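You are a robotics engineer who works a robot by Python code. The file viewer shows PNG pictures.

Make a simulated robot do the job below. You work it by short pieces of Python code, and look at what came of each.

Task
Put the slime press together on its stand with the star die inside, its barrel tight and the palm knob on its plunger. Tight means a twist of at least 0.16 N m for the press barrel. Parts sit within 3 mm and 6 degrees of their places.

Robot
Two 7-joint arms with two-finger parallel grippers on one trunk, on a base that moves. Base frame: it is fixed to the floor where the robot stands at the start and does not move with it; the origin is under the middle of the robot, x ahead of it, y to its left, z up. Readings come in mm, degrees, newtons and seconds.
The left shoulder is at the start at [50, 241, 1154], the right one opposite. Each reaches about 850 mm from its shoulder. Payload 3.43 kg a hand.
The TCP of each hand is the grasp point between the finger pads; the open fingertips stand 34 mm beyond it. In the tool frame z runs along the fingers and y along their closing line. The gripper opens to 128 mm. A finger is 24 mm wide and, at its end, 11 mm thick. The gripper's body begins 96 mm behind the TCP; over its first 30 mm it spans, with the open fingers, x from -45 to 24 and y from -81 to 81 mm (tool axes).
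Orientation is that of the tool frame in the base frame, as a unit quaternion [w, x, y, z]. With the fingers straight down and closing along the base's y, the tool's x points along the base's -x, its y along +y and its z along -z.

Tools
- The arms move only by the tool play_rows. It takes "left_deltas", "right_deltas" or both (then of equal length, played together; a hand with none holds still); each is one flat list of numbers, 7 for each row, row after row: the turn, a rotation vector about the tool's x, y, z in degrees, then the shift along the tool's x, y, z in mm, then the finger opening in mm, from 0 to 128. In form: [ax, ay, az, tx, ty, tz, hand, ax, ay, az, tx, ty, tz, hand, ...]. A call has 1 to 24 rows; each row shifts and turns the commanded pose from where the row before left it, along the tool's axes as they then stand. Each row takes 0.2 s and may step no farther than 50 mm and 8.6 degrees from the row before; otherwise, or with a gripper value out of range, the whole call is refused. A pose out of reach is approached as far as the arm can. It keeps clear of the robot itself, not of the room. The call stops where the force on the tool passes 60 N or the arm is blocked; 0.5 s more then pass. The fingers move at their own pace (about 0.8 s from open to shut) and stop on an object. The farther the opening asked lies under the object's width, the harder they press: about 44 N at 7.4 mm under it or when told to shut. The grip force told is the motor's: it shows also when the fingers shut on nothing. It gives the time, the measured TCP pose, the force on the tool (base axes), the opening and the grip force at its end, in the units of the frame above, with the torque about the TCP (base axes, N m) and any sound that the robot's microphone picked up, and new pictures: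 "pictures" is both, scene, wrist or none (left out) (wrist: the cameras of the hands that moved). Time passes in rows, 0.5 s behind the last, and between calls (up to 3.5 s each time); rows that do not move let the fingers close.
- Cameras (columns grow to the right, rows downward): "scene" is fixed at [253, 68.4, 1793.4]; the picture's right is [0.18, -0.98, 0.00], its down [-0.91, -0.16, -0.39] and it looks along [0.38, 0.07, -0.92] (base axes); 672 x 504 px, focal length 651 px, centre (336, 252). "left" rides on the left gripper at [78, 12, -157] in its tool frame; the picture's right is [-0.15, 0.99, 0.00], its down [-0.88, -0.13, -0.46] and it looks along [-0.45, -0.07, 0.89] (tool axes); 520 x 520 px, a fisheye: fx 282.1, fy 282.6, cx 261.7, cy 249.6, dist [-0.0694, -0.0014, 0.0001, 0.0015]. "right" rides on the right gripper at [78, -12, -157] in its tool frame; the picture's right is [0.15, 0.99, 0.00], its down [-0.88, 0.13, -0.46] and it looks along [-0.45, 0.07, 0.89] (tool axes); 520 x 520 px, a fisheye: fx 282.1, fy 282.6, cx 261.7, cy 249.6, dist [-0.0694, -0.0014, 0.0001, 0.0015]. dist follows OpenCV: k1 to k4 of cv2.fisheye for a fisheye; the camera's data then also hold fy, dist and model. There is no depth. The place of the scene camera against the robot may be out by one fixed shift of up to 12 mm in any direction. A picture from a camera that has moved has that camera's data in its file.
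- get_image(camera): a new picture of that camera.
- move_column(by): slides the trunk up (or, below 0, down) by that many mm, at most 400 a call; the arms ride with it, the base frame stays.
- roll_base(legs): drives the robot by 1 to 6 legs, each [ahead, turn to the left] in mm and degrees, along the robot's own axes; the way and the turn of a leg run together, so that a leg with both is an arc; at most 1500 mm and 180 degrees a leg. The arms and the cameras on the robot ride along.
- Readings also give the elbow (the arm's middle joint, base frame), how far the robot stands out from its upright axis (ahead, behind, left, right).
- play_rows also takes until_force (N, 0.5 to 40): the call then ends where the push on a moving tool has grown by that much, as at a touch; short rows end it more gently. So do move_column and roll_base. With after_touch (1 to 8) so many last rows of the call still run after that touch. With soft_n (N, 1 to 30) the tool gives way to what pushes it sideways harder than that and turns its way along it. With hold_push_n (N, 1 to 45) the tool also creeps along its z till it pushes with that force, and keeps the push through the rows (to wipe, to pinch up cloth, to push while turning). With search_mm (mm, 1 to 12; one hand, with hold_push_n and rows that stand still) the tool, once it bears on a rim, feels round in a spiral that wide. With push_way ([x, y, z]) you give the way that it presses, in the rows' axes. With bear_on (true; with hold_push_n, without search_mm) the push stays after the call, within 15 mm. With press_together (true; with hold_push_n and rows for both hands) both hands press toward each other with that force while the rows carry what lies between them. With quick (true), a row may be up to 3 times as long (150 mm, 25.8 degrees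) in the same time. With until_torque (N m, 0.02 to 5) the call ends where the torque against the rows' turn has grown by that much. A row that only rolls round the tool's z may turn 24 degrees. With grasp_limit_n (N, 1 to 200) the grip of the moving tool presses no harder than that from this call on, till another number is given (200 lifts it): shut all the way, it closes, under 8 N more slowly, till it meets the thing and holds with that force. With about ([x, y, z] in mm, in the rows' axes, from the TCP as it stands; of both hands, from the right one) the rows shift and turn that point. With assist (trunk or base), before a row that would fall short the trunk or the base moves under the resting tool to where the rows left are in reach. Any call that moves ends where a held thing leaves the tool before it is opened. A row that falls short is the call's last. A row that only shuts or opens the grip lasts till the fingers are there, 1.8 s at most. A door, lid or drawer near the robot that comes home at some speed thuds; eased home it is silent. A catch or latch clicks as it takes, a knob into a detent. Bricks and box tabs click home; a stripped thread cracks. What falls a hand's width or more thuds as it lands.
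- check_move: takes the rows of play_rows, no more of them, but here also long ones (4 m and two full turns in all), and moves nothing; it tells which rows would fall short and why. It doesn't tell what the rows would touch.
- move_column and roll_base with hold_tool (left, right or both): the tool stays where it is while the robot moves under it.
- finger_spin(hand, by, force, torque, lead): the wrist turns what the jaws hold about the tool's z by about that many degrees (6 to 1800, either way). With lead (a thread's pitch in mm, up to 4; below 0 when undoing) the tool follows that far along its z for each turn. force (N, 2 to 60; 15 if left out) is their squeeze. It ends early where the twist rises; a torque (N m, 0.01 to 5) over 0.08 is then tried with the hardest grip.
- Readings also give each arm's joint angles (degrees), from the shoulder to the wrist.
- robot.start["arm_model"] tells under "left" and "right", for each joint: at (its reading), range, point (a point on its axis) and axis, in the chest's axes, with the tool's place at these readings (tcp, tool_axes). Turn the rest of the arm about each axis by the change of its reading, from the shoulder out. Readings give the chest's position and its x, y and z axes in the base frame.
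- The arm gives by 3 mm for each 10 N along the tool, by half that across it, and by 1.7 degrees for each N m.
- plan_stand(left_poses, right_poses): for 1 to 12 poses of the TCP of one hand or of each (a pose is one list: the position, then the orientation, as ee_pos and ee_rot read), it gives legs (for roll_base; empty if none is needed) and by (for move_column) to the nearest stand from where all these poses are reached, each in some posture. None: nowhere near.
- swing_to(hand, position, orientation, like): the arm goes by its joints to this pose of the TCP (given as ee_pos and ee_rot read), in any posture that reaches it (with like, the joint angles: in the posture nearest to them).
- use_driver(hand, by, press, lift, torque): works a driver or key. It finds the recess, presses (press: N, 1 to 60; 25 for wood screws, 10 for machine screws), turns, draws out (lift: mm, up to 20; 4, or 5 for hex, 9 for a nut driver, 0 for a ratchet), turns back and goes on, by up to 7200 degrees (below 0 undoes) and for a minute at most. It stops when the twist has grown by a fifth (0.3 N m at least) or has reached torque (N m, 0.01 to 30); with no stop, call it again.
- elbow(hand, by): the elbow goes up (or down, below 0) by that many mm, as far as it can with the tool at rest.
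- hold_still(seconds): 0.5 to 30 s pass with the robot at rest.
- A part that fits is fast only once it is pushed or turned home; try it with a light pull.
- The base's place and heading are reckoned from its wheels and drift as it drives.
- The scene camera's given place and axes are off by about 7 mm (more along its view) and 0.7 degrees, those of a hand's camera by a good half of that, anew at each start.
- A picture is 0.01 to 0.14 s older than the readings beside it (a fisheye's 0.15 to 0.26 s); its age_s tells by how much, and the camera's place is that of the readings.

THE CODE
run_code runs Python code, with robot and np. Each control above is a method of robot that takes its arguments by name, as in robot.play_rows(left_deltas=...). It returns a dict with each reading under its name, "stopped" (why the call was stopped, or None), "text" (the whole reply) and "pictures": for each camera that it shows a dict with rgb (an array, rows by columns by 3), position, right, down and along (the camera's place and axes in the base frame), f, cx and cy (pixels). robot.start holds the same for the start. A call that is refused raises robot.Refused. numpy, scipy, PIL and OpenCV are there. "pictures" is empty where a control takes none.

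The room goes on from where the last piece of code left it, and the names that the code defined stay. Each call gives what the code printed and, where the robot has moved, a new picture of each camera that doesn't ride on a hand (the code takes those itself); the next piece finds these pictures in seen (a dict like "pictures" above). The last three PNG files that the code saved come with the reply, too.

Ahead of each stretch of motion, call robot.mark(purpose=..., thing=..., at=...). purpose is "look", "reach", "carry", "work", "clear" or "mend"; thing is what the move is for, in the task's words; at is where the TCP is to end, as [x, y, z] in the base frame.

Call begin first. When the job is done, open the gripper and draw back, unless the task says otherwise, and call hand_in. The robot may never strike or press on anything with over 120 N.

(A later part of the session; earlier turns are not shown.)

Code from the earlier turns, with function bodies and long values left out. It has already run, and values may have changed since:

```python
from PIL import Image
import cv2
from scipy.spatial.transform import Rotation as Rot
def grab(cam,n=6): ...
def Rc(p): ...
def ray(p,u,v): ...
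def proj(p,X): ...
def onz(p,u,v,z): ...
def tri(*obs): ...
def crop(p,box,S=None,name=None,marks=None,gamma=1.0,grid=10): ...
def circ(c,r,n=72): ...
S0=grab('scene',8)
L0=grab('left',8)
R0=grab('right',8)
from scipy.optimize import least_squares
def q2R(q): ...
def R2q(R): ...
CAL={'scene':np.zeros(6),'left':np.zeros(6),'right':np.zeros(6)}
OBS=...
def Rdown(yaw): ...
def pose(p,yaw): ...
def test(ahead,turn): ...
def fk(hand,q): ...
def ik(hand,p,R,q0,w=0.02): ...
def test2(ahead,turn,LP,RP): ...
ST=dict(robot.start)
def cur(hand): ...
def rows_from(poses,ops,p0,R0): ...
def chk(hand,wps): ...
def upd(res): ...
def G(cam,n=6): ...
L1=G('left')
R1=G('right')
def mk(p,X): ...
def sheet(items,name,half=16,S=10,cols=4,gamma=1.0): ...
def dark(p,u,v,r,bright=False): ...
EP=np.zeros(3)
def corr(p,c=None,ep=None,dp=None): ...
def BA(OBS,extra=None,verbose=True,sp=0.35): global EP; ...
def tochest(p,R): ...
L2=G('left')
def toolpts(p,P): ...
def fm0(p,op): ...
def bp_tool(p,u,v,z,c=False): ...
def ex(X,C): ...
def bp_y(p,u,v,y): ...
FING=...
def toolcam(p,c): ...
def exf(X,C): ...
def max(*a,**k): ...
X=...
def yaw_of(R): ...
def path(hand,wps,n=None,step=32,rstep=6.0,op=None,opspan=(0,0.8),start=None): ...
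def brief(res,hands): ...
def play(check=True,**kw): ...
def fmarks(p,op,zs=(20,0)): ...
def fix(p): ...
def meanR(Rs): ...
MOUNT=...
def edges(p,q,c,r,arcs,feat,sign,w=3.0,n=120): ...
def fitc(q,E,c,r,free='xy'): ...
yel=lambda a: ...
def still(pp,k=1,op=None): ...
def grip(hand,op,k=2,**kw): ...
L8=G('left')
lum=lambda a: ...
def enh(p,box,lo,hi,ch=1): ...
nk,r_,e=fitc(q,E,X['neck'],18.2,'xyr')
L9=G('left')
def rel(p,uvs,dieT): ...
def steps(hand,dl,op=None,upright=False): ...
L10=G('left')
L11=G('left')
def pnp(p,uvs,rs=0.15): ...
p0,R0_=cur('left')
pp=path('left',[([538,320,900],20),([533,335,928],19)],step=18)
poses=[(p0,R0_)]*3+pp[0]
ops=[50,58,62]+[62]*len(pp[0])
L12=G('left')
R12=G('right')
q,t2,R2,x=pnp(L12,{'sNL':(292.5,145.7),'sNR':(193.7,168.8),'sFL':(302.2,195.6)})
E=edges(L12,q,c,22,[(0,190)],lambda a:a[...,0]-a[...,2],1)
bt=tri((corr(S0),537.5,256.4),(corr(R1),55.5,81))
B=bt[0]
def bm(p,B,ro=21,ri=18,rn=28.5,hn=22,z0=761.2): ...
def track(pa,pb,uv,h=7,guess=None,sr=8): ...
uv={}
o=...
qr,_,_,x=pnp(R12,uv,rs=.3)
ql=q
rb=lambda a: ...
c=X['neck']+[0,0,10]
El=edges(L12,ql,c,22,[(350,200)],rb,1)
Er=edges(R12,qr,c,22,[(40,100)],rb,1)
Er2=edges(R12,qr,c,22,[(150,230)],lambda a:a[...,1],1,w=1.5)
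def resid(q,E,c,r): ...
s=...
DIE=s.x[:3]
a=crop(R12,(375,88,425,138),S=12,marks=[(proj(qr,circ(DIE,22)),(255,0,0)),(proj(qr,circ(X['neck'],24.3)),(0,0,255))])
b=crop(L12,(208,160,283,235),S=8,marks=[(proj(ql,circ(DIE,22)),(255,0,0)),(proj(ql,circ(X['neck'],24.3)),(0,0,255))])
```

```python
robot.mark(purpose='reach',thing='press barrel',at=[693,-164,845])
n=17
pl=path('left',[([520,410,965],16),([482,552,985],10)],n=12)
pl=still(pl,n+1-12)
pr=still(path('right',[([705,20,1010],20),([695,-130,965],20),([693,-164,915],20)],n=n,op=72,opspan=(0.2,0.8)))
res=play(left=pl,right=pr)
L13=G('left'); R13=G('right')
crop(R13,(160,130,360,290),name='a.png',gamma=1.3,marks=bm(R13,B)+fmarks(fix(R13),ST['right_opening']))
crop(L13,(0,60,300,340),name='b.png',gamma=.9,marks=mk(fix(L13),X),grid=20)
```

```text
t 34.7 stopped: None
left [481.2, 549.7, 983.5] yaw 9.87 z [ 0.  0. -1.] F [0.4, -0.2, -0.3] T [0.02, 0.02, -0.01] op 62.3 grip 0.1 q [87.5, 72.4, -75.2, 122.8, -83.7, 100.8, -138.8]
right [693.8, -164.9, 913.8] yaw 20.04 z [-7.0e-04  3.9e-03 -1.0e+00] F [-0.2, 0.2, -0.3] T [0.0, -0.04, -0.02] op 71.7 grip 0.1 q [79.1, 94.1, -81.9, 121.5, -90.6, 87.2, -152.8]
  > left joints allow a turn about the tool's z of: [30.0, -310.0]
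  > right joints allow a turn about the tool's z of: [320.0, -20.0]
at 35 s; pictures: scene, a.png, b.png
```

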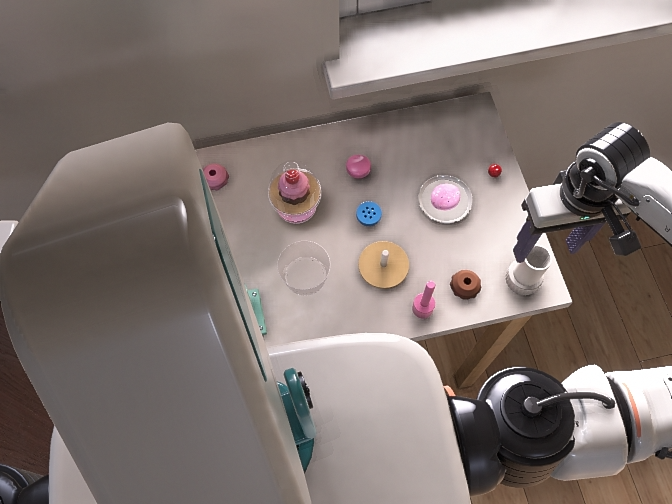

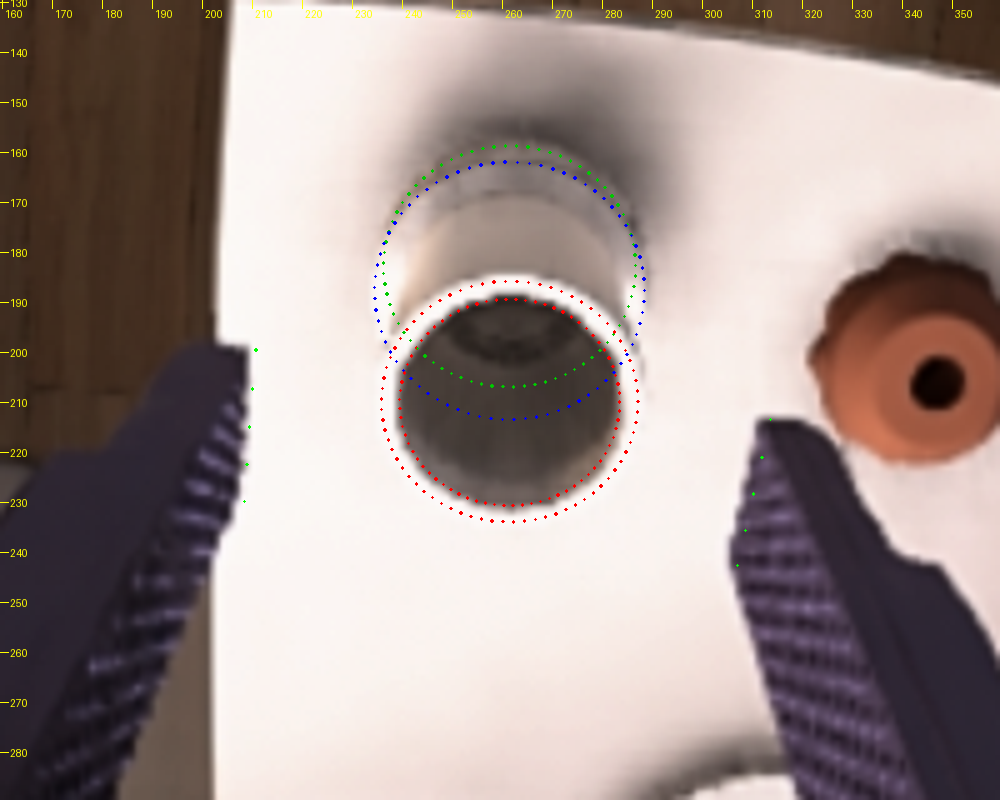

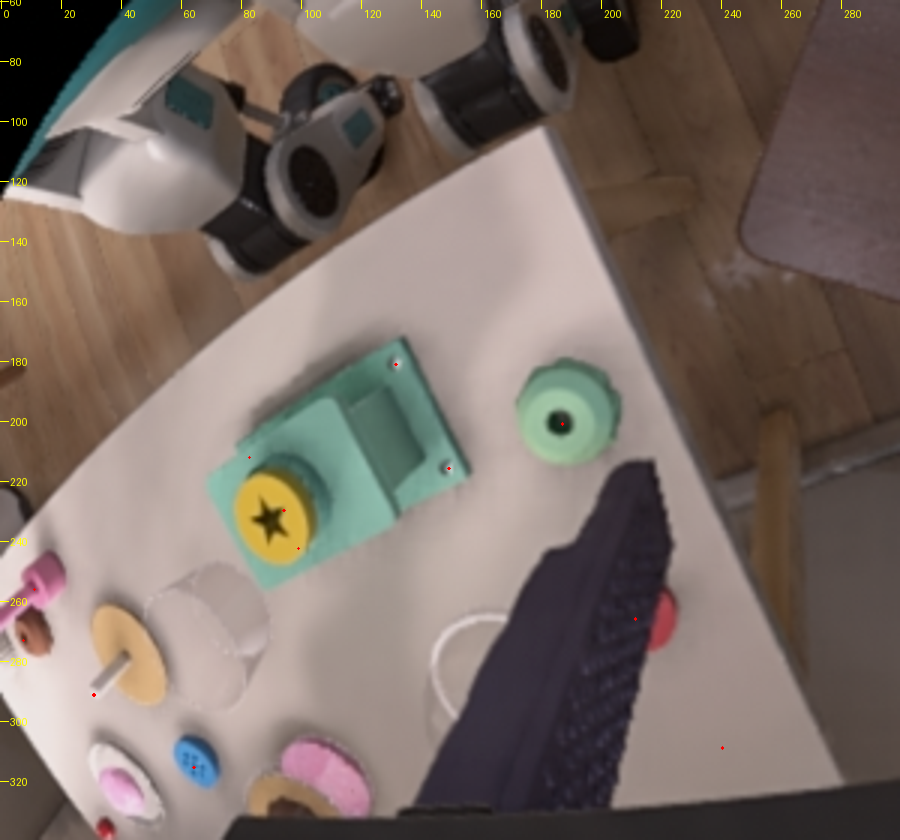

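```python
crop(R13,(0,0,520,400),S=2,name='a.png',marks=mk(fix(R13),X),grid=40,gamma=1.2)
q=corr(fix(R13)); E=edges(R13,q,B,18.3,[(0,360)],lum,-1,w=2.5); cB,rB,e=fitc(q,E,B,18.3,'xyr'); print(cB,rB,e); uvB=proj(q,cB)[0]
it=[(R13,*uvB,'B'),dark(R13,347,206,7.5)+('brown',),(L13,131.3,180.3,'sNL'),(L13,148.5,215.5,'sFL'),dark(L13,186,200,6)+('green',),dark(L13,89.5,233,8)+('star',),(R13,209.4,198.6,'f'),(R13,311,213,'f')]
print([i[1:] for i in it]); sheet(it,'b.png',half=16,S=10)
a=crop(R13,(185,190,235,250),S=11,gamma=.7); b=crop(R13,(290,200,340,260),S=11,gamma=.7); Image.fromarray(np.hstack([a,b])).save('c.png')
```

```text
[ 693.15991198 -163.81536159  853.8       ] 18.633329390263956 0.18903909522392048
[(np.float64(261.5504425780295), np.float64(210.74500836985362), 'B'), (np.float64(347.04), np.float64(206.27), 'brown'), (131.3, 180.3, 'sNL'), (148.5, 215.5, 'sFL'), (np.float64(186.15), np.float64(200.6), 'green'), (np.float64(89.56), np.float64(233.22), 'star'), (209.4, 198.6, 'f'), (311, 213, 'f')]
at 35 s; pictures: a.png, b.png, c.png
```

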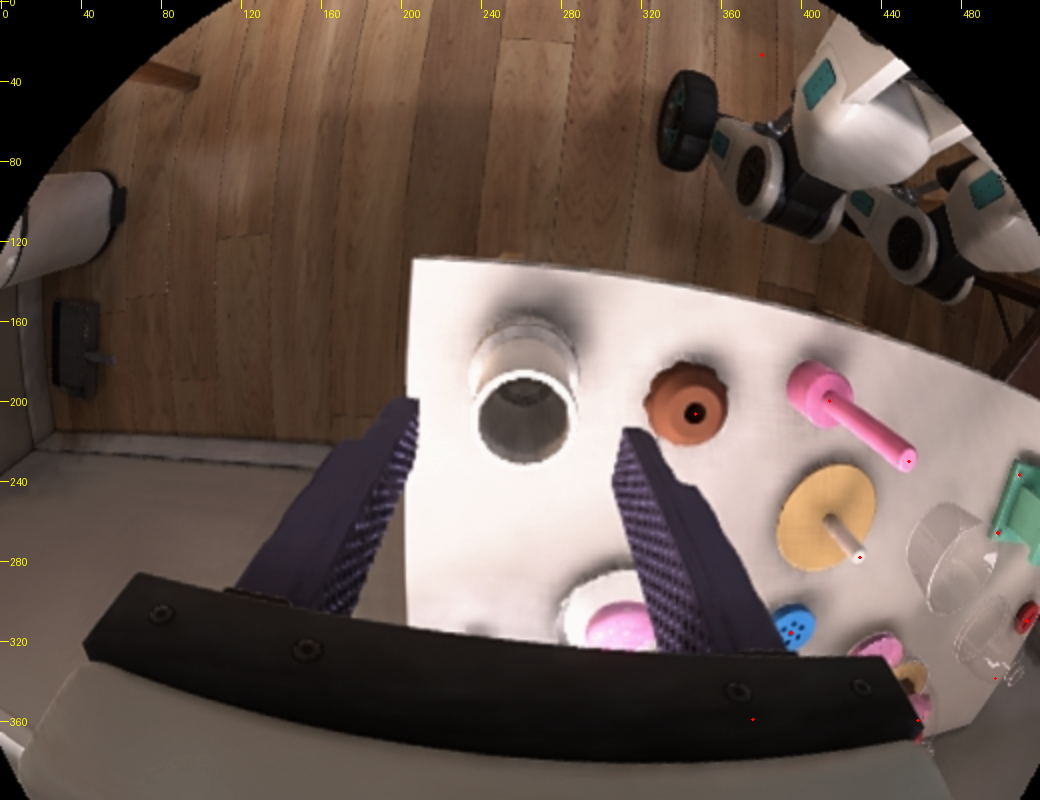

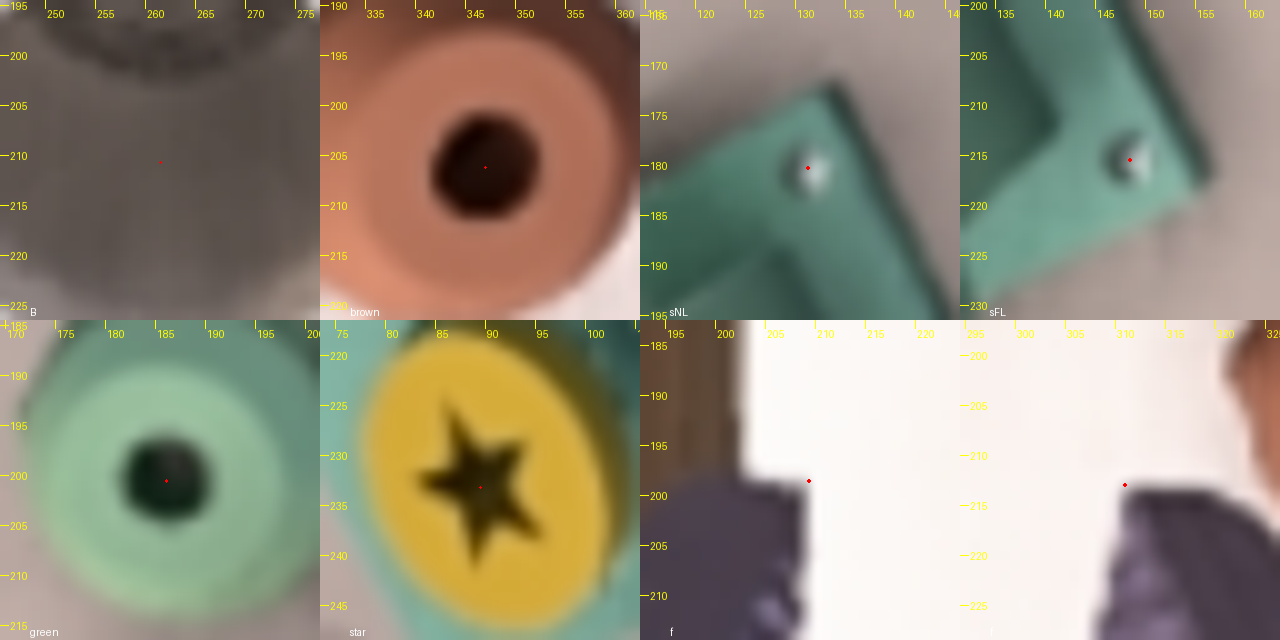

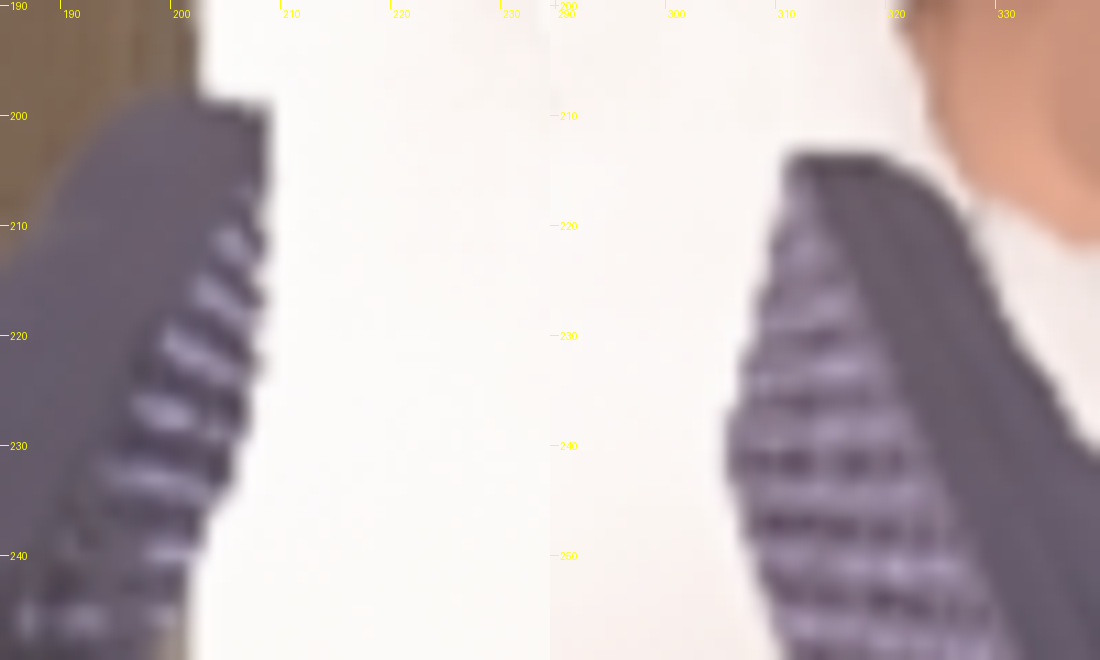

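```python
def avg(p):
    if 'raw' not in p: p['raw']={k:np.array(p[k]) for k in('position','right','down','along')}
    q=dict(p); q.update(p['raw']); f_=fix(q); p['position']=(q['position']+f_['position'])/2
    p['right'],p['down'],p['along']=meanR([Rc(q),Rc(f_)]).T
    return p
for p in (L0,L1,L2,L8,L9,L10,L11,L12,L13,R0,R1,R12,R13): avg(p)
def toolcam(p,c):
    q=dict(p); pos,R=MOUNT[p['cam']]
    q['position']=pos+R@c[:3]; q['right'],q['down'],q['along']=(R@Rot.from_rotvec(np.radians(c[3:6])).as_matrix()).T; return q
import inspect
def BA(OBS,extra=None,verbose=True,sp=0.35):
    global EP
    names=list(OBS); X0=np.array([tri(*[(corr(o[0]),o[1],o[2]) for o in OBS[n]])[0] if n not in X else X[n] for n in names])
    cams=['scene','left','right']; ims={}
    for n in names:
        for o in OBS[n]: ims[id(o[0])]=o[0]
    ims=list(ims.values()); ni=len(ims)
    sig={'scene':np.array([6,6,9,.5,.5,.5]),'left':np.array([3,3,3,.3,.3,.3]),'right':np.array([3,3,3,.3,.3,.3])}
    sd_=np.array([.9,.9,.9,.09,.09,.09]); n0=21+6*ni
    per=[[(names.index(n),o[1],o[2],o[3] if len(o)>3 else sp) for n in names for o in OBS[n] if o[0] is p] for p in ims]; per=[np.array(a) for a in per]
    def f(x):
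        C={c:x[6*i:6*i+6] for i,c in enumerate(cams)}; ep=x[18:21]; D=x[21:n0].reshape(-1,6); XA=x[n0:].reshape(-1,3); r=[]
        for p,d,a in zip(ims,D,per):
            r+=[((proj(corr(p,C[p['cam']],ep,d),XA[a[:,0].astype(int)])-a[:,1:3])/a[:,3:4]).ravel(),d/sd_]
        r+=[C[c]/sig[c] for c in cams]+[ep/[8,8,1.]]
        if extra: r+=[np.array(extra(dict(zip(names,XA)),C))]
        return np.concatenate(r)
    s=least_squares(f,np.r_[np.concatenate([CAL[c] for c in cams]),EP,np.concatenate([p.get('dp',np.zeros(6)) for p in ims]),X0.ravel()],method='lm',ftol=1e-5,xtol=1e-6)
    cov=np.linalg.inv(s.jac.T@s.jac); sd=np.sqrt(np.diag(cov))
    for i,c in enumerate(cams): CAL[c]=s.x[6*i:6*i+6].copy()
    EP=s.x[18:21].copy()
    for p,d in zip(ims,s.x[21:n0].reshape(-1,6)): p['dp']=d.copy()
    XX=dict(zip(names,s.x[n0:].reshape(-1,3)))
    if verbose:
        print('cost',round(2*s.cost,1),'dof',len(s.fun)-len(s.x),'EP',EP.round(2))
        for i,c in enumerate(cams): print(c,CAL[c].round(2),sd[6*i:6*i+6].round(2))
        for i,n in enumerate(names): print(n,XX[n].round(1),sd[n0+3*i:n0+3+3*i].round(1),'maxres',max(np.abs(proj(corr(o[0]),XX[n])[0]-o[1:3]).max() for o in OBS[n]).round(1))
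        print('dp',[(p['cam'][0],p['dp'][:3].round(1).tolist()) for p in ims])
    return XX
OBS['sNL']+=[(L8,308.3,146),(L9,317.5,155.7),(L10,318.9,154.2),(L11,319.6,155.9),(L12,292.5,145.7),(L13,131.2,180.7)]
OBS['sNR']+=[(L8,203.6,166.7),(L9,198.5,179.8),(L10,198.3,178.6),(L11,197.6,177.8),(L12,193.7,168.8),(R12,351.5,84.7,.6)]
OBS['sFL']+=[(L12,302.2,195.6),(L13,148.5,215.5)]
OBS['sFR']+=[(R12,347.5,120.5)]
OBS['green']+=[(L13,186.15,200.6),(R12,442.9,148.5)]; OBS['red']+=[(R12,424,202.7)]; OBS['blue']+=[(R12,195.5,170.6)]
OBS['brown']+=[(R13,347.04,206.27)]
OBS['rod']+=[(R13,453.8,229.7,.7)]
OBS['bar']=[(S0,537.5,256.4,.5),(R1,55.5,81,.6),(R13,*uvB)]
OBS['star']=[(L12,245,201.3),(R12,402.8,112.4,.6),(L13,89.5,233.2)]
OBS['neck']+=[(L8,*proj(corr(fix(L8),dp=np.zeros(6)),nk)[0],.5)]
FING+=[(R13,71.7,[(209.3,198.7),(207.8,229),(311,213.2),(305.4,242)]),(L12,62.3,[(217.6,212),(224,241.5),(307.8,199),(310.8,229.5)])]
SX0=1.0
X=BA(OBS,exf)
print('die-neck',(X['star']-X['neck']).round(1))
q=toolcam(R13,CAL['right']); Bt=R13['R'].T@(X['bar']-R13['tcp']); print('barrel in tool',Bt, onz(q,*uvB,Bt[2]))
```

```text
cost 60.5 dof 154 EP [ 3.54  3.02 -0.2 ]
scene [-0.71 -0.4  -0.77  0.05 -0.36  0.47] [3.43 3.51 2.18 0.21 0.2  0.16]
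left [-3.27  3.1   4.55 -0.03  0.06  0.41] [0.55 0.98 1.21 0.14 0.13 0.1 ]
right [ 3.87  2.29  1.11 -0.35 -0.34  0.12] [0.5  0.99 1.21 0.15 0.12 0.09]
neck [537.3 318.7 832.3] [1.  0.6 1.4] maxres 0.2
sNL [487.1 359.7 770.3] [1.  0.6 1.4] maxres 0.3
sNR [531.2 254.2 770.3] [1.  0.6 1.4] maxres 0.4
sFR [586.4 277.6 770.2] [1.1 0.6 1.4] maxres 0.1
red [621.8 474.4 774.8] [1.1 0.7 1.5] maxres 0.3
die [703.2 516.9 774.8] [1.2 0.8 1.5] maxres 0.2
green [517.8 447.  780.2] [1.1 0.6 1.4] maxres 0.2
rod [611.7  -1.7 875.6] [1.1 0.8 1.5] maxres 0.2
brown [665.  -68.  780.2] [1.2 0.8 1.4] maxres 0.1
peg [676.9  73.2 816.3] [1.5 0.8 2.3] maxres 0.1
pist [611.6  -1.7 788.5] [1.6 0.8 2.9] maxres 0.2
pinkh [795.4 399.6 780.1] [1.3 0.8 1.4] maxres 0.2
blue [765.7 111.8 774.8] [1.2 0.8 1.5] maxres 0.1
knob [850.7 144.6 784.5] [ 9.5  1.4 17.4] maxres 0.1
sFL [542.2 382.8 770.3] [1.1 0.6 1.4] maxres 0.1
fing [ 0.7  1.3 33.9] [0.9 0.3 0.7] maxres 0.0
bar [ 692.9 -161.9  855.2] [1.3 0.9 1.9] maxres 0.3
star [537.7 318.7 843.6] [1.1 0.6 1.5] maxres 0.6
dp [('s', [-0.0, -0.0, -0.0]), ('l', [0.1, 0.0, -0.2]), ('r', [-0.1, 0.2, -0.2]), ('l', [-0.2, -0.3, -0.1]), ('r', [0.0, -0.2, -0.1]), ('l', [-0.5, -0.7, -1.0]), ('l', [1.4, 1.9, 0.5]), ('l', [0.1, -0.2, 0.1]), ('l', [-0.6, -0.9, 0.1]), ('l', [-0.0, -1.2, -0.2]), ('l', [-0.4, 0.6, 0.3]), ('l', [0.3, 0.1, 0.2]), ('r', [-0.1, 0.3, 0.5]), ('r', [-0.3, 0.3, -0.0])]
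die-neck [ 0.4 -0.1 11.3]
barrel in tool [-0.14471321  2.89672622 58.5729799 ] [4.03803112e-02 2.16892883e+00 5.85729799e+01]
at 35 s; pictures: none, as the robot has not moved
```

```python
p0,R0_=cur('right'); tg=p0+R0_@np.array([-0.4,2.3,0]); tg[2]=846; print(tg)
robot.mark(purpose='reach',thing='press barrel',at=[float(v) for v in tg.round()])
res=play(right=still(path('right',[(tg+[0,0,35],20),(tg,20)],op=58,step=16),2))
R14=G('right')
def tfit(p,c,r,arcs,feat,sign,free='xy',w=3.0):
    """fit a circle square to the tool's z in the tool frame"""
    q=toolcam(p,CAL[p['cam']]); 
    for _ in range(2):
        E=edges(p,q,c,r,arcs,feat,sign,w=w); c,r,e=fitc(q,E,c,r,free)
    return c,r,e,E,q
c,r_,e,E,q=tfit(R14,np.array([0.4,0,R14['tcp'][2]-855.2]),18.5,[(0,360)],lum,-1,'xyr'); print(c,r_,e)
crop(R14,(180,150,340,310),name='a.png',marks=[(proj(q,circ(c,r_)),(255,0,0)),(proj(q,circ(c,21.5)),(255,0,0))]+fmarks(fix(R14),ST['right_opening']))
```

```text
[ 693.38779536 -162.6021749   846.        ]
t 36.6 stopped: None
right [694.0, -160.5, 846.7] yaw 20.04 z [-9.0e-04 -6.3e-03 -1.0e+00] F [-0.1, 0.4, 0.3] T [0.02, 0.0, 0.02] op 58.2 grip 0.0 q [72.7, 91.8, -87.4, 120.2, -97.3, 77.4, -151.1]
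  > right joints allow a turn about the tool's z of: [320.0, -20.0]
[-0.38938253  0.55151963 -8.5       ] 18.711356487608015 0.1732588746502124
at 37 s; pictures: scene, a.png
```

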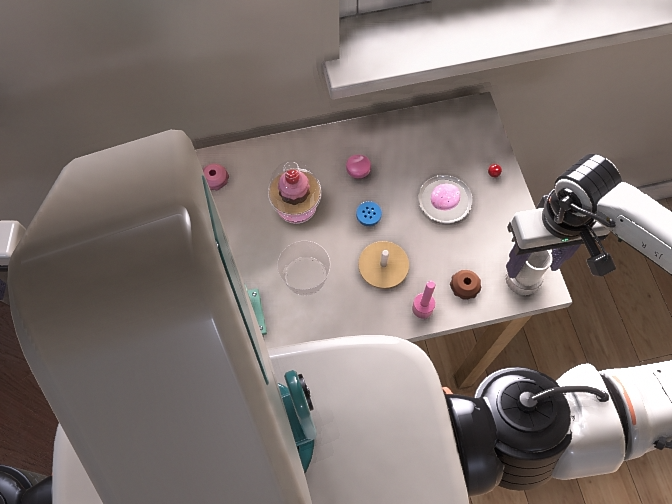

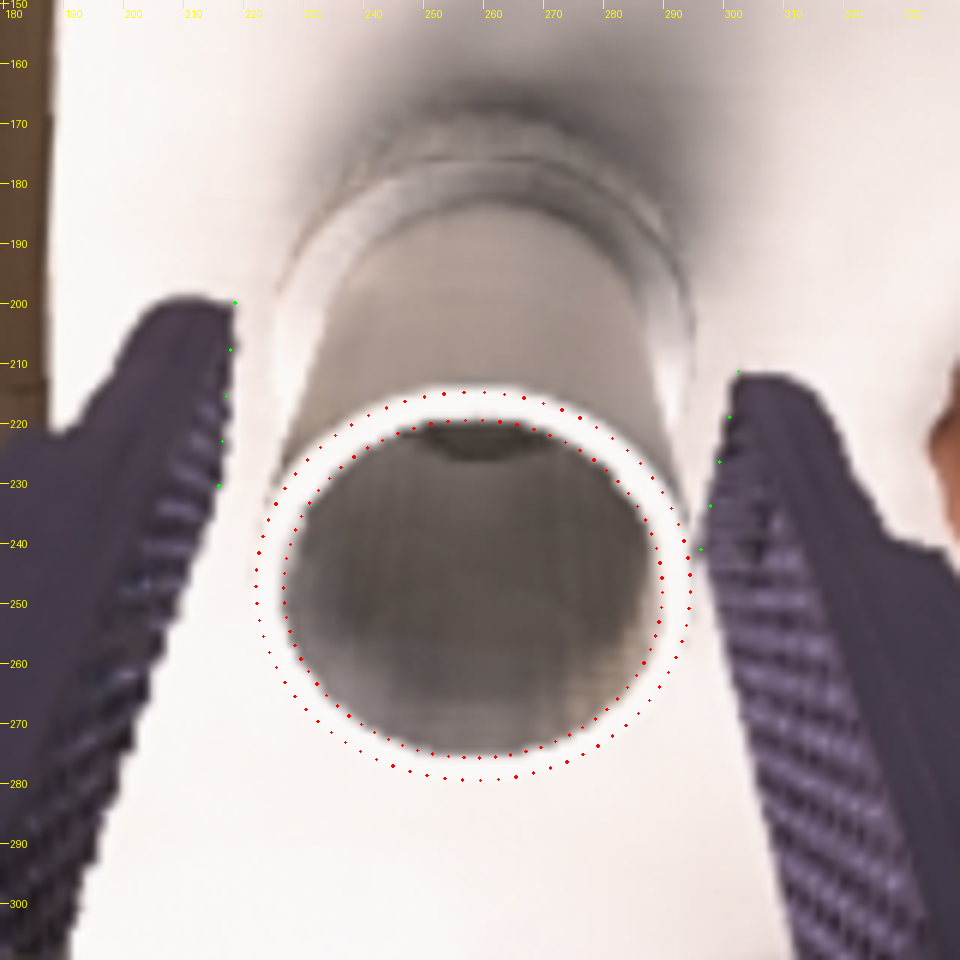

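```python
res=grip('right',37,1)
assert 38<ST['right_opening']<47, 'no barrel'
robot.mark(purpose='carry',thing='press barrel',at=[537,319,905])
res=play(right=still(path('right',[([693,-158,905],20),([680,-110,990],24),([630,30,1015],34),([560,250,1000],51),([537.3,318.7,962],55)],step=36),2))
if res:
    R15=G('right'); L15=G('left')
    crop(R15,(150,100,370,300),name='a.png',marks=mk(fix(R15),X))
    crop(L15,(0,150,170,320),name='b.png',marks=mk(fix(L15),X))
```

```text
t 37.5 stopped: None
right [694.1, -160.5, 846.9] yaw 20.04 z [ 0.001  -0.0059 -1.    ] F [-0.2, -0.7, 0.4] T [0.01, 0.01, -0.01] op 42.5 grip 30.5 q [72.7, 91.9, -87.4, 120.2, -97.2, 77.4, -151.1]
  > right joints allow a turn about the tool's z of: [320.0, -20.0]
t 42.0 stopped: None
right [537.8, 317.6, 962.0] yaw 54.77 z [ 9.0e-04 -1.8e-03 -1.0e+00] F [0.7, -0.2, -0.5] T [0.01, -0.04, -0.02] op 42.5 grip 30.4 q [94.9, 0.3, -85.8, 97.7, -84.5, 93.5, -117.4]
  > right joints allow a turn about the tool's z of: [310.0, -50.0]
at 42 s; pictures: scene, a.png, b.png
```

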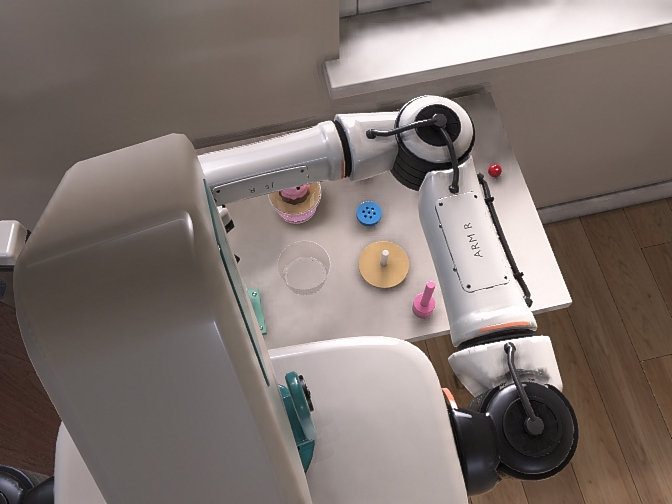

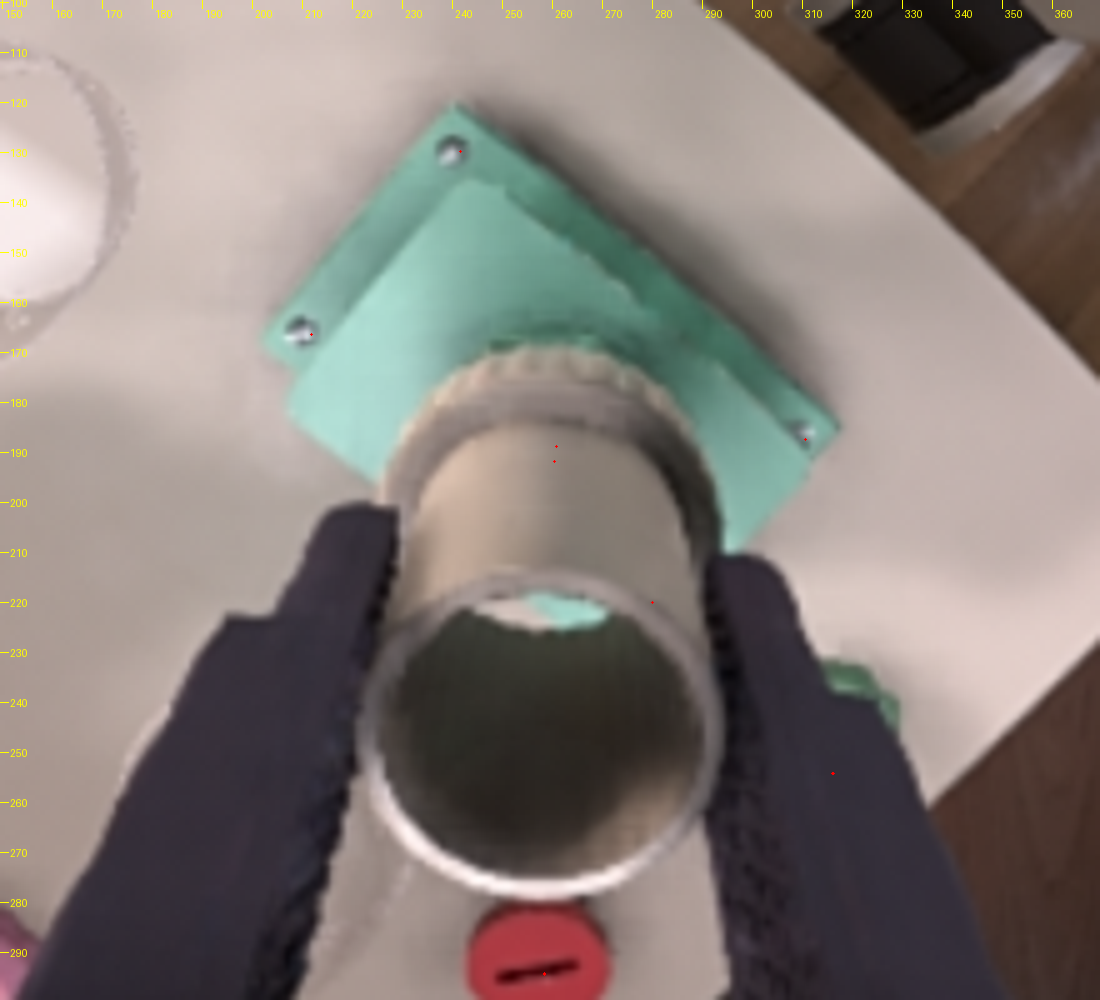

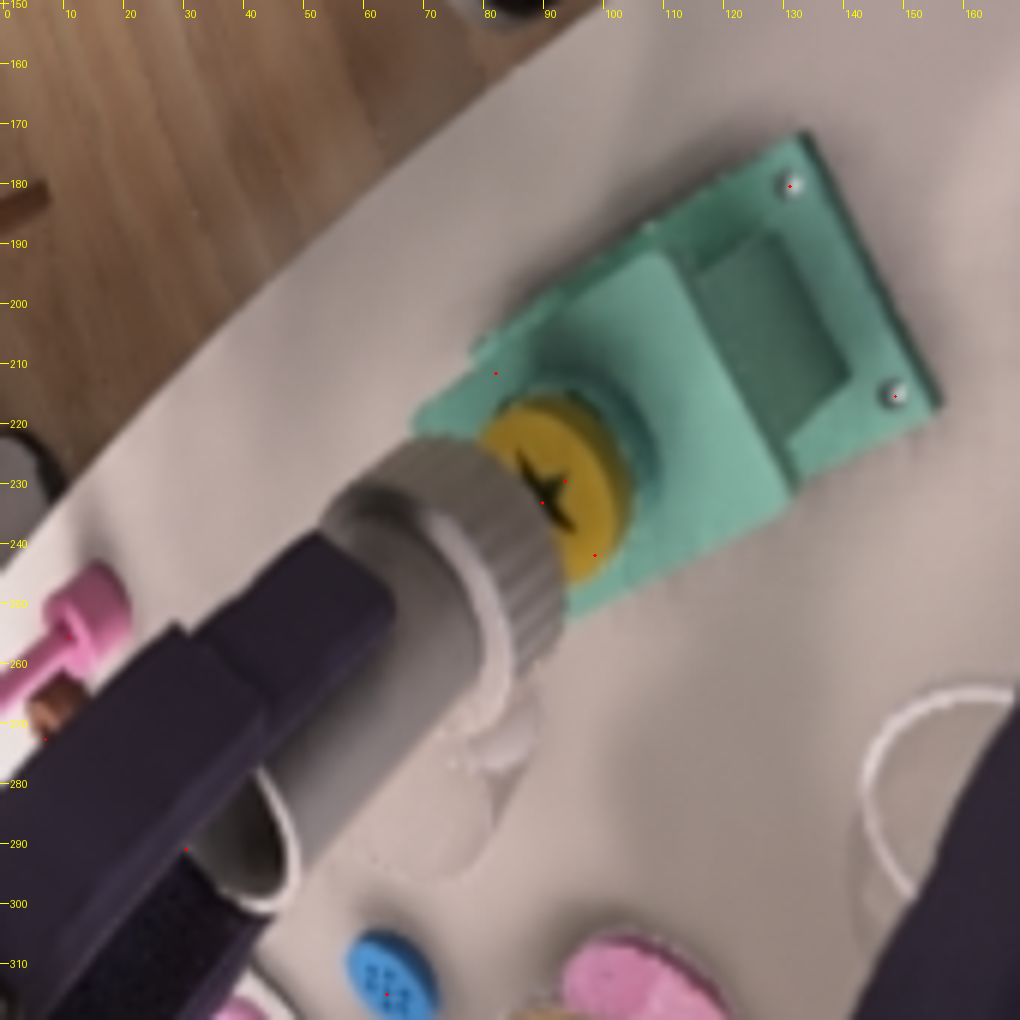

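```python
uv15={'sNR':(239.8,129.6),'sFR':(209.8,165.7),'sNL':(310.2,186.2),'red':(257,293.7)}
sheet([(R15,*v,k) for k,v in uv15.items()],'b.png',half=12,S=12)
q,t2,R2,x=pnp(R15,uv15,rs=.2); print(x.round(2),t2.round(1),R2[:,2].round(4),[(proj(q,X[n])[0]-v).round(1) for n,v in uv15.items()])
c,r_,e,E,qt=tfit(R15,np.array([0,0,-8.5]),18.7,[(0,360)],lum,-1,'xyr',w=2); print('top in',c.round(2),r_,e)
cn,rn,e,E2,qt=tfit(R15,np.array([0,0,57.]),22,[(200,340)],lambda a:a[...,0]-a[...,2],1,'xyz',w=2.5); print('tube foot',cn.round(2),rn,e)
crop(R15,(215,155,305,290),name='a.png',S=9,marks=[(proj(qt,circ(c,r_)),(255,0,0)),(proj(qt,circ(cn,22)),(0,255,0)),(proj(qt,circ([0,0,85.2],29.5)),(0,0,255)),(proj(qt,circ([0,0,58],28.5)),(0,255,255))])
BT=np.array([c[0],c[1],85.2]); bb=t2+R2@BT; print('bottom - neck',(bb-X['neck']).round(1))
ql,_,_,x=pnp(L15,{'sNL':(131.3,180.3),'sFL':(148.5,215.2),'green':dark(L15,186,200,6)[1:],'blue':(64.3,315)}); print(x.round(2))
crop(L15,(20,200,120,310),name='c.png',marks=[(proj(ql,circ(bb,29.5)),(255,0,0)),(proj(ql,circ(bb+[0,0,27],28.5)),(0,255,255)),(proj(ql,circ(bb+[0,0,93.7],22)),(255,0,0)),(proj(ql,circ(X['star'],22)),(0,0,255))],gamma=.8)
```

```text
[-1.02  1.05 -1.16  0.15  0.03 -0.09] [536.8 319.  961. ] [ 5.e-04  8.e-04 -1.e+00] [array([ 0.2, -0.6]), array([0.3, 0. ]), array([-0.8,  0.4]), array([0.4, 0.2])]
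top in [ 0.06  0.09 -8.5 ] 19.139479396907973 0.1704075590271561
tube foot [ 2.09 -0.36 51.78] 22.0 0.3249592924436495
bottom - neck [-0.6  0.3 43.5]
[ 0.19  1.23  1.32 -0.02 -0.01 -0.1 ]
at 42 s; pictures: b.png, a.png, c.png
```

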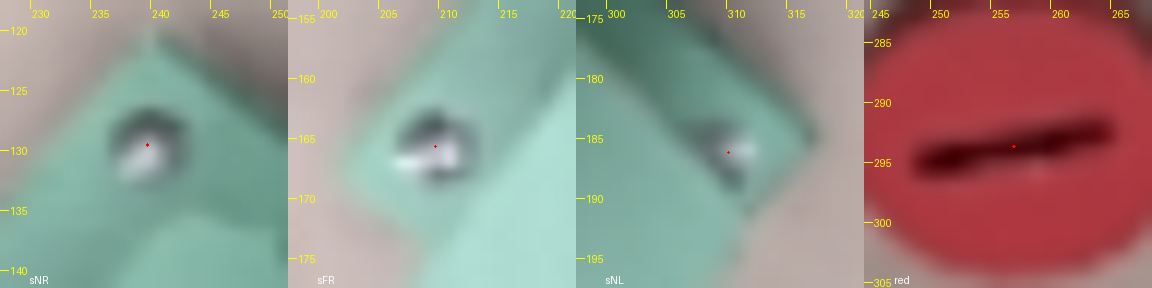

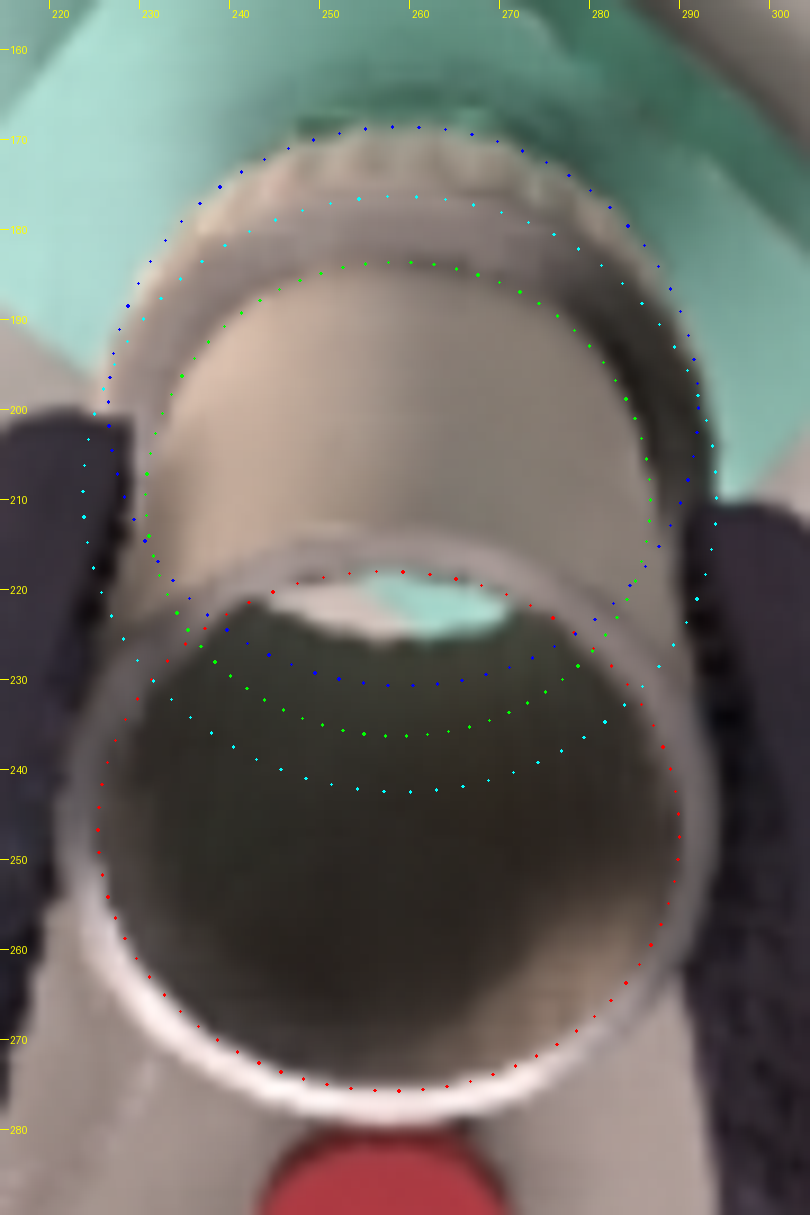

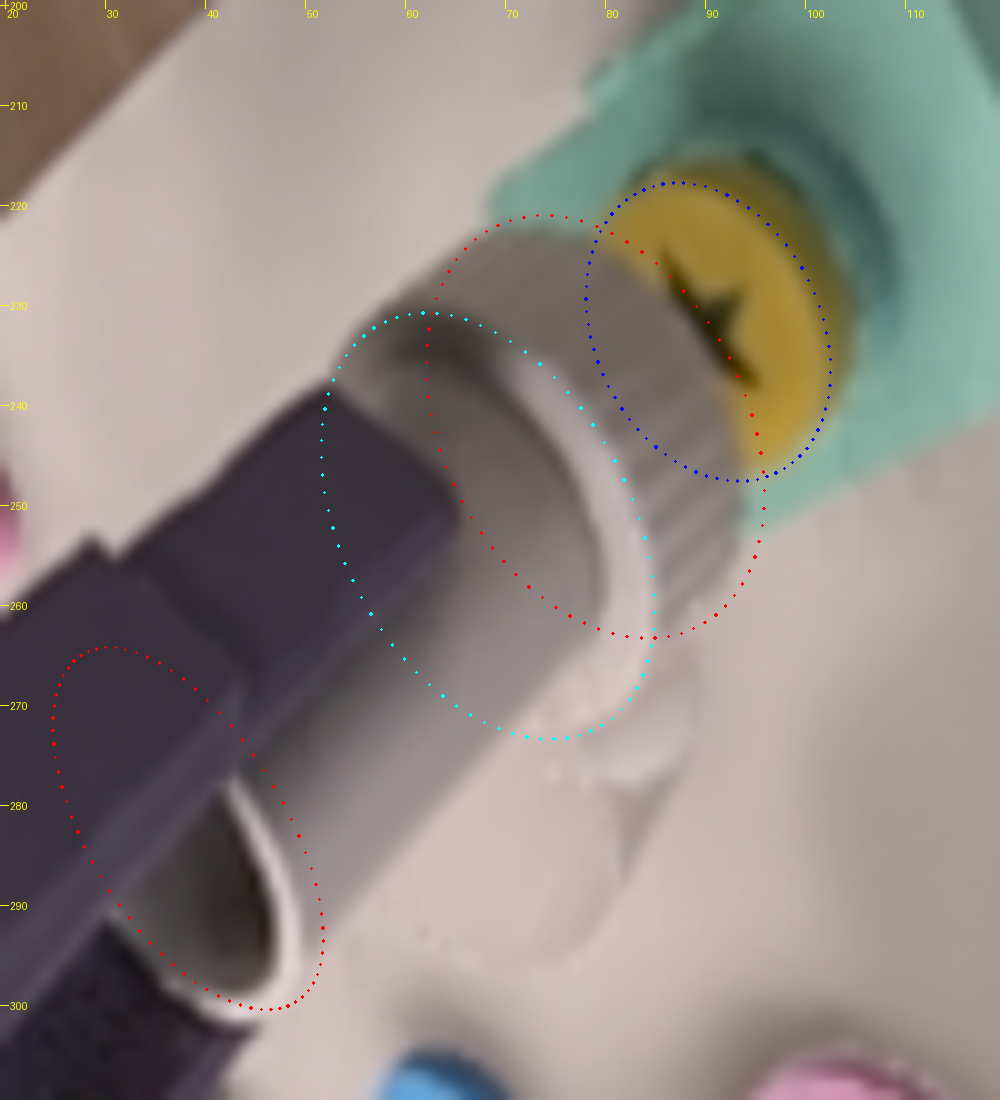

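```python
p0,_=cur('right'); tg=p0+[0.5,-0.3,-38]
res=play(right=still(path('right',[(tg,55)],step=9),2),until_force=6)
R16=G('right'); L16=G('left')
def retrack(pa,pb,uva,h=5):
    out={}
    for n,o in uva.items():
        g=proj(corr(fix(pb)),X[n])[0]; out[n],sc=track(pa,pb,o,h=h,guess=g,sr=6)
    return out
uv16=retrack(R15,R16,{k:uv15[k] for k in('sNR','sFR','red')}); print(uv16)
q,t2,R2,x=pnp(R16,uv16,rs=.2); print(x.round(2),t2.round(1),R2[:,2].round(4),[(proj(q,X[n])[0]-v).round(1) for n,v in uv16.items()])
bb=t2+R2@BT; print('bottom - neck',(bb-X['neck']).round(1))
crop(R16,(170,110,350,300),name='a.png',marks=[(list(uv16.values()),(255,0,0))])
ql,_,_,x=pnp(L16,retrack(L13,L16,{'sNL':(131.2,180.7),'sFL':(148.5,215.5),'green':(186.15,200.6)})); print(x.round(2))
crop(L16,(35,190,125,290),name='c.png',marks=[(proj(ql,circ(bb,29.5)),(255,0,0)),(proj(ql,circ(bb+[0,0,27],28.5)),(0,255,255)),(proj(ql,circ(X['neck'],24.3)),(0,0,255))],gamma=.8)
```

```text
t 44.3 stopped: None
right [537.4, 317.6, 923.7] yaw 55.28 z [ 0.0017  0.0054 -1.    ] F [0.1, 0.3, -0.6] T [-0.02, 0.02, 0.01] op 42.5 grip 30.5 q [91.5, 0.7, -89.4, 98.9, -88.5, 90.1, -117.4]
  > right joints allow a turn about the tool's z of: [290.0, -50.0]
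{'sNR': (237.3, 131.1), 'sFR': (203.55, 171.2), 'red': (258.75, 308.7)}
[-1.33  0.96  0.13  0.13  0.07 -1.1 ] [537.2 318.2 923.9] [ 6.0e-04  7.7e-03 -1.0e+00] [array([-0.3, -0.7]), array([0.8, 0.6]), array([-0.5,  0.1])]
bottom - neck [-0.2  0.1  6.4]
[ 0.01  0.84  1.24  0.01 -0.01 -0.04]
at 44 s; pictures: scene, a.png, c.png
```

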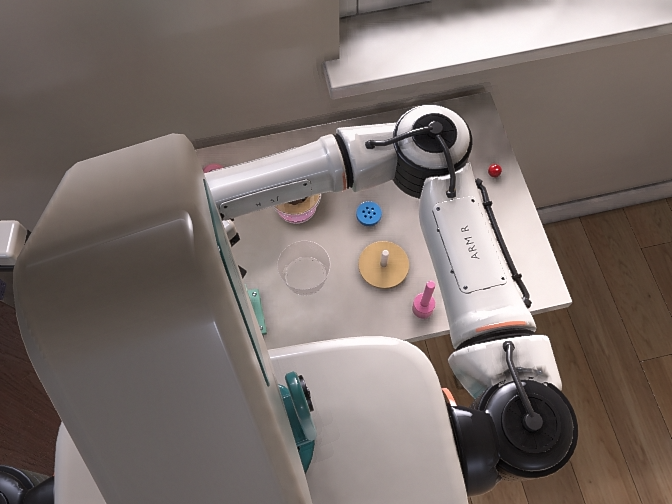

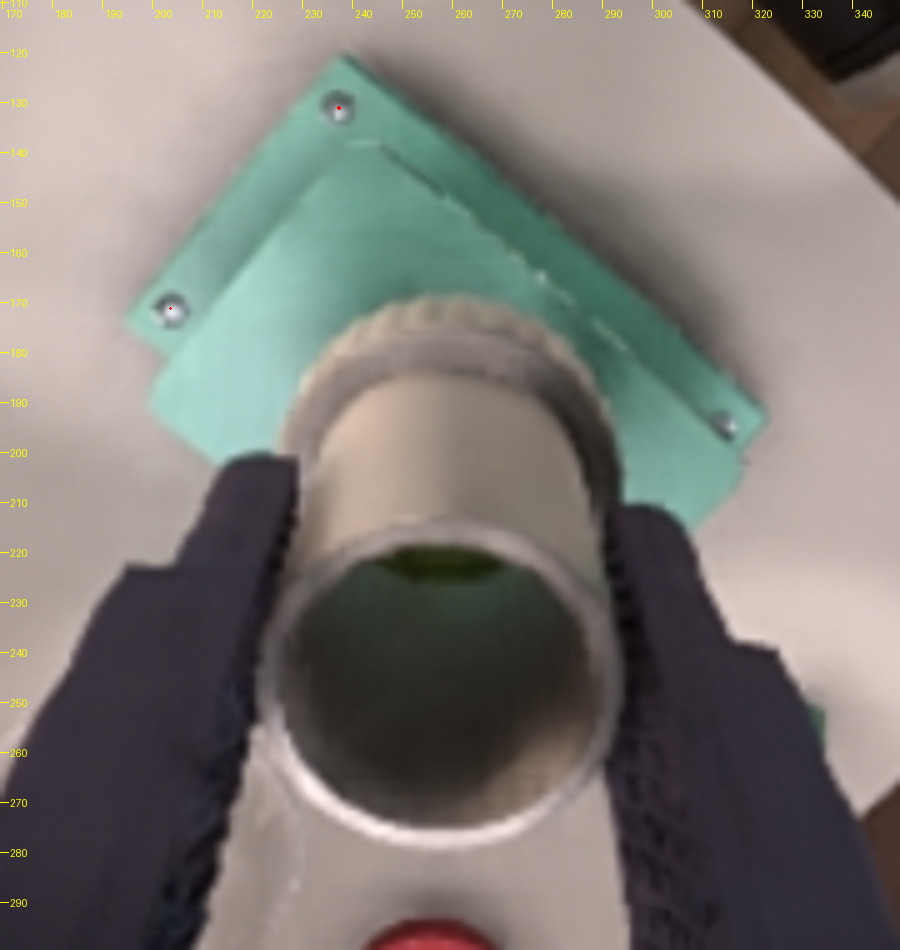

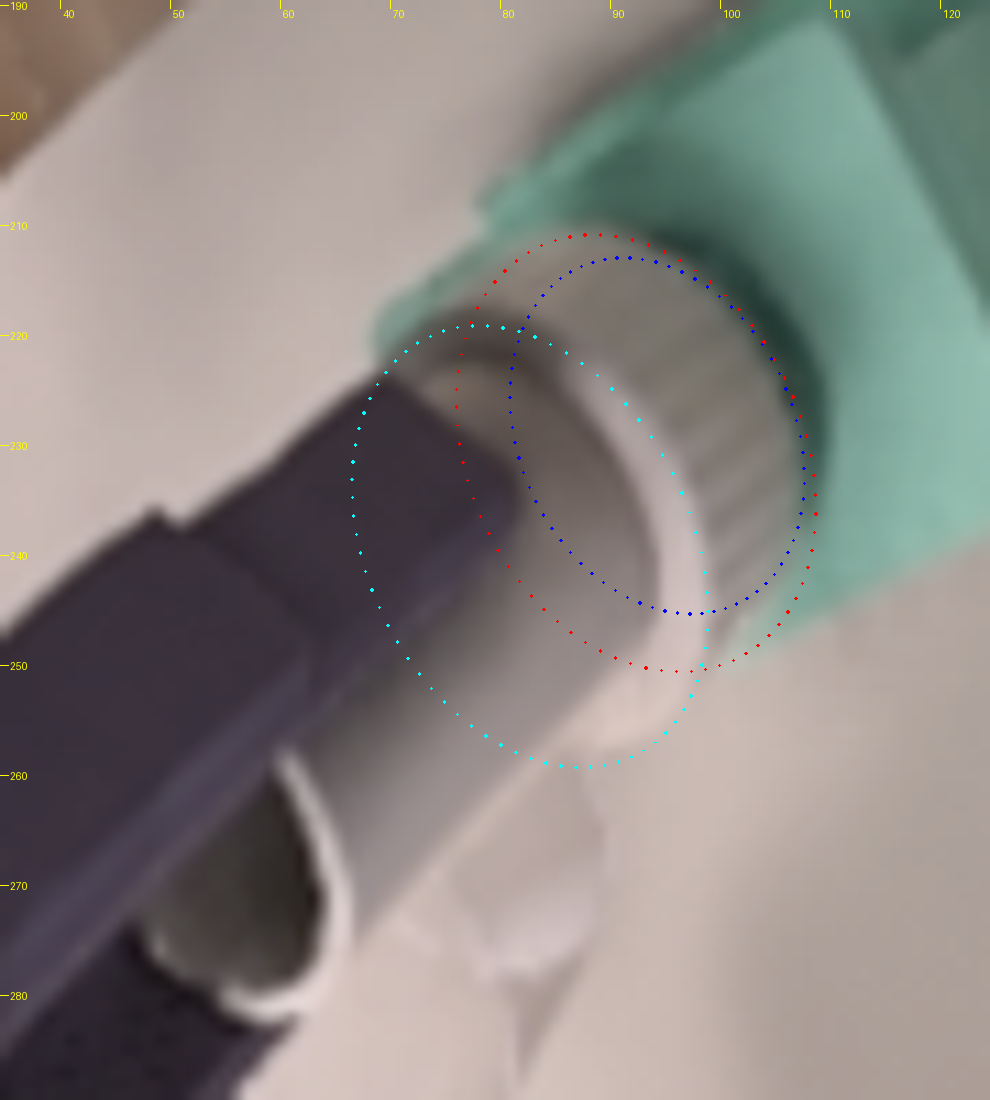

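```python
uv16={'sNR':(237.2,130.9),'sFR':(203.7,171.5),'sNL':(314,194.5)}
q,t2,R2,x=pnp(R16,uv16,rs=.2); print(x.round(2),t2.round(1),R2[:,2].round(4),[(proj(q,X[n])[0]-v).round(1) for n,v in uv16.items()])
bb=t2+R2@BT; d=X['neck']-bb; print('neck - bottom',d.round(1))
dxy=np.clip(d[:2],-1.5,1.5)*0.7
res=play(right=steps('right',[[dxy[0],dxy[1],-1.5]]+[[0,0,-1.5]]*12),until_force=4)
R17=G('right'); L17=G('left')
crop(R17,(170,110,350,300),name='a.png')
crop(L17,(35,190,125,290),name='c.png',gamma=.8)
```

```text
[-1.15  0.7   0.36  0.08  0.1  -0.43] [536.5 318.2 924.1] [ 0.      0.0067 -1.    ] [array([-0.2, -0.3]), array([0.3, 0. ]), array([-0.1,  0.3])]
neck - bottom [ 1.  -0.1 -6.6]
t 45.7 stopped: stopped in row 4 (right hand): the force on the tool changed by as much as was asked; the commanded pose now lies on the row's line, as far along as the tool got
right [539.4, 318.9, 919.8] yaw 55.28 z [ 0.0026  0.0036 -1.    ] F [0.2, 3.2, 0.0] T [-0.03, -0.11, -0.01] op 42.5 grip 30.9 q [91.0, 0.6, -89.9, 98.6, -89.1, 89.7, -117.5]
  > right joints allow a turn about the tool's z of: [290.0, -50.0]
  > stopped in row 4 (right hand): the force on the tool changed by as much as was asked; the commanded pose now lies on the row's line, as far along as the tool got
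at 46 s; pictures: scene, a.png, c.png
```

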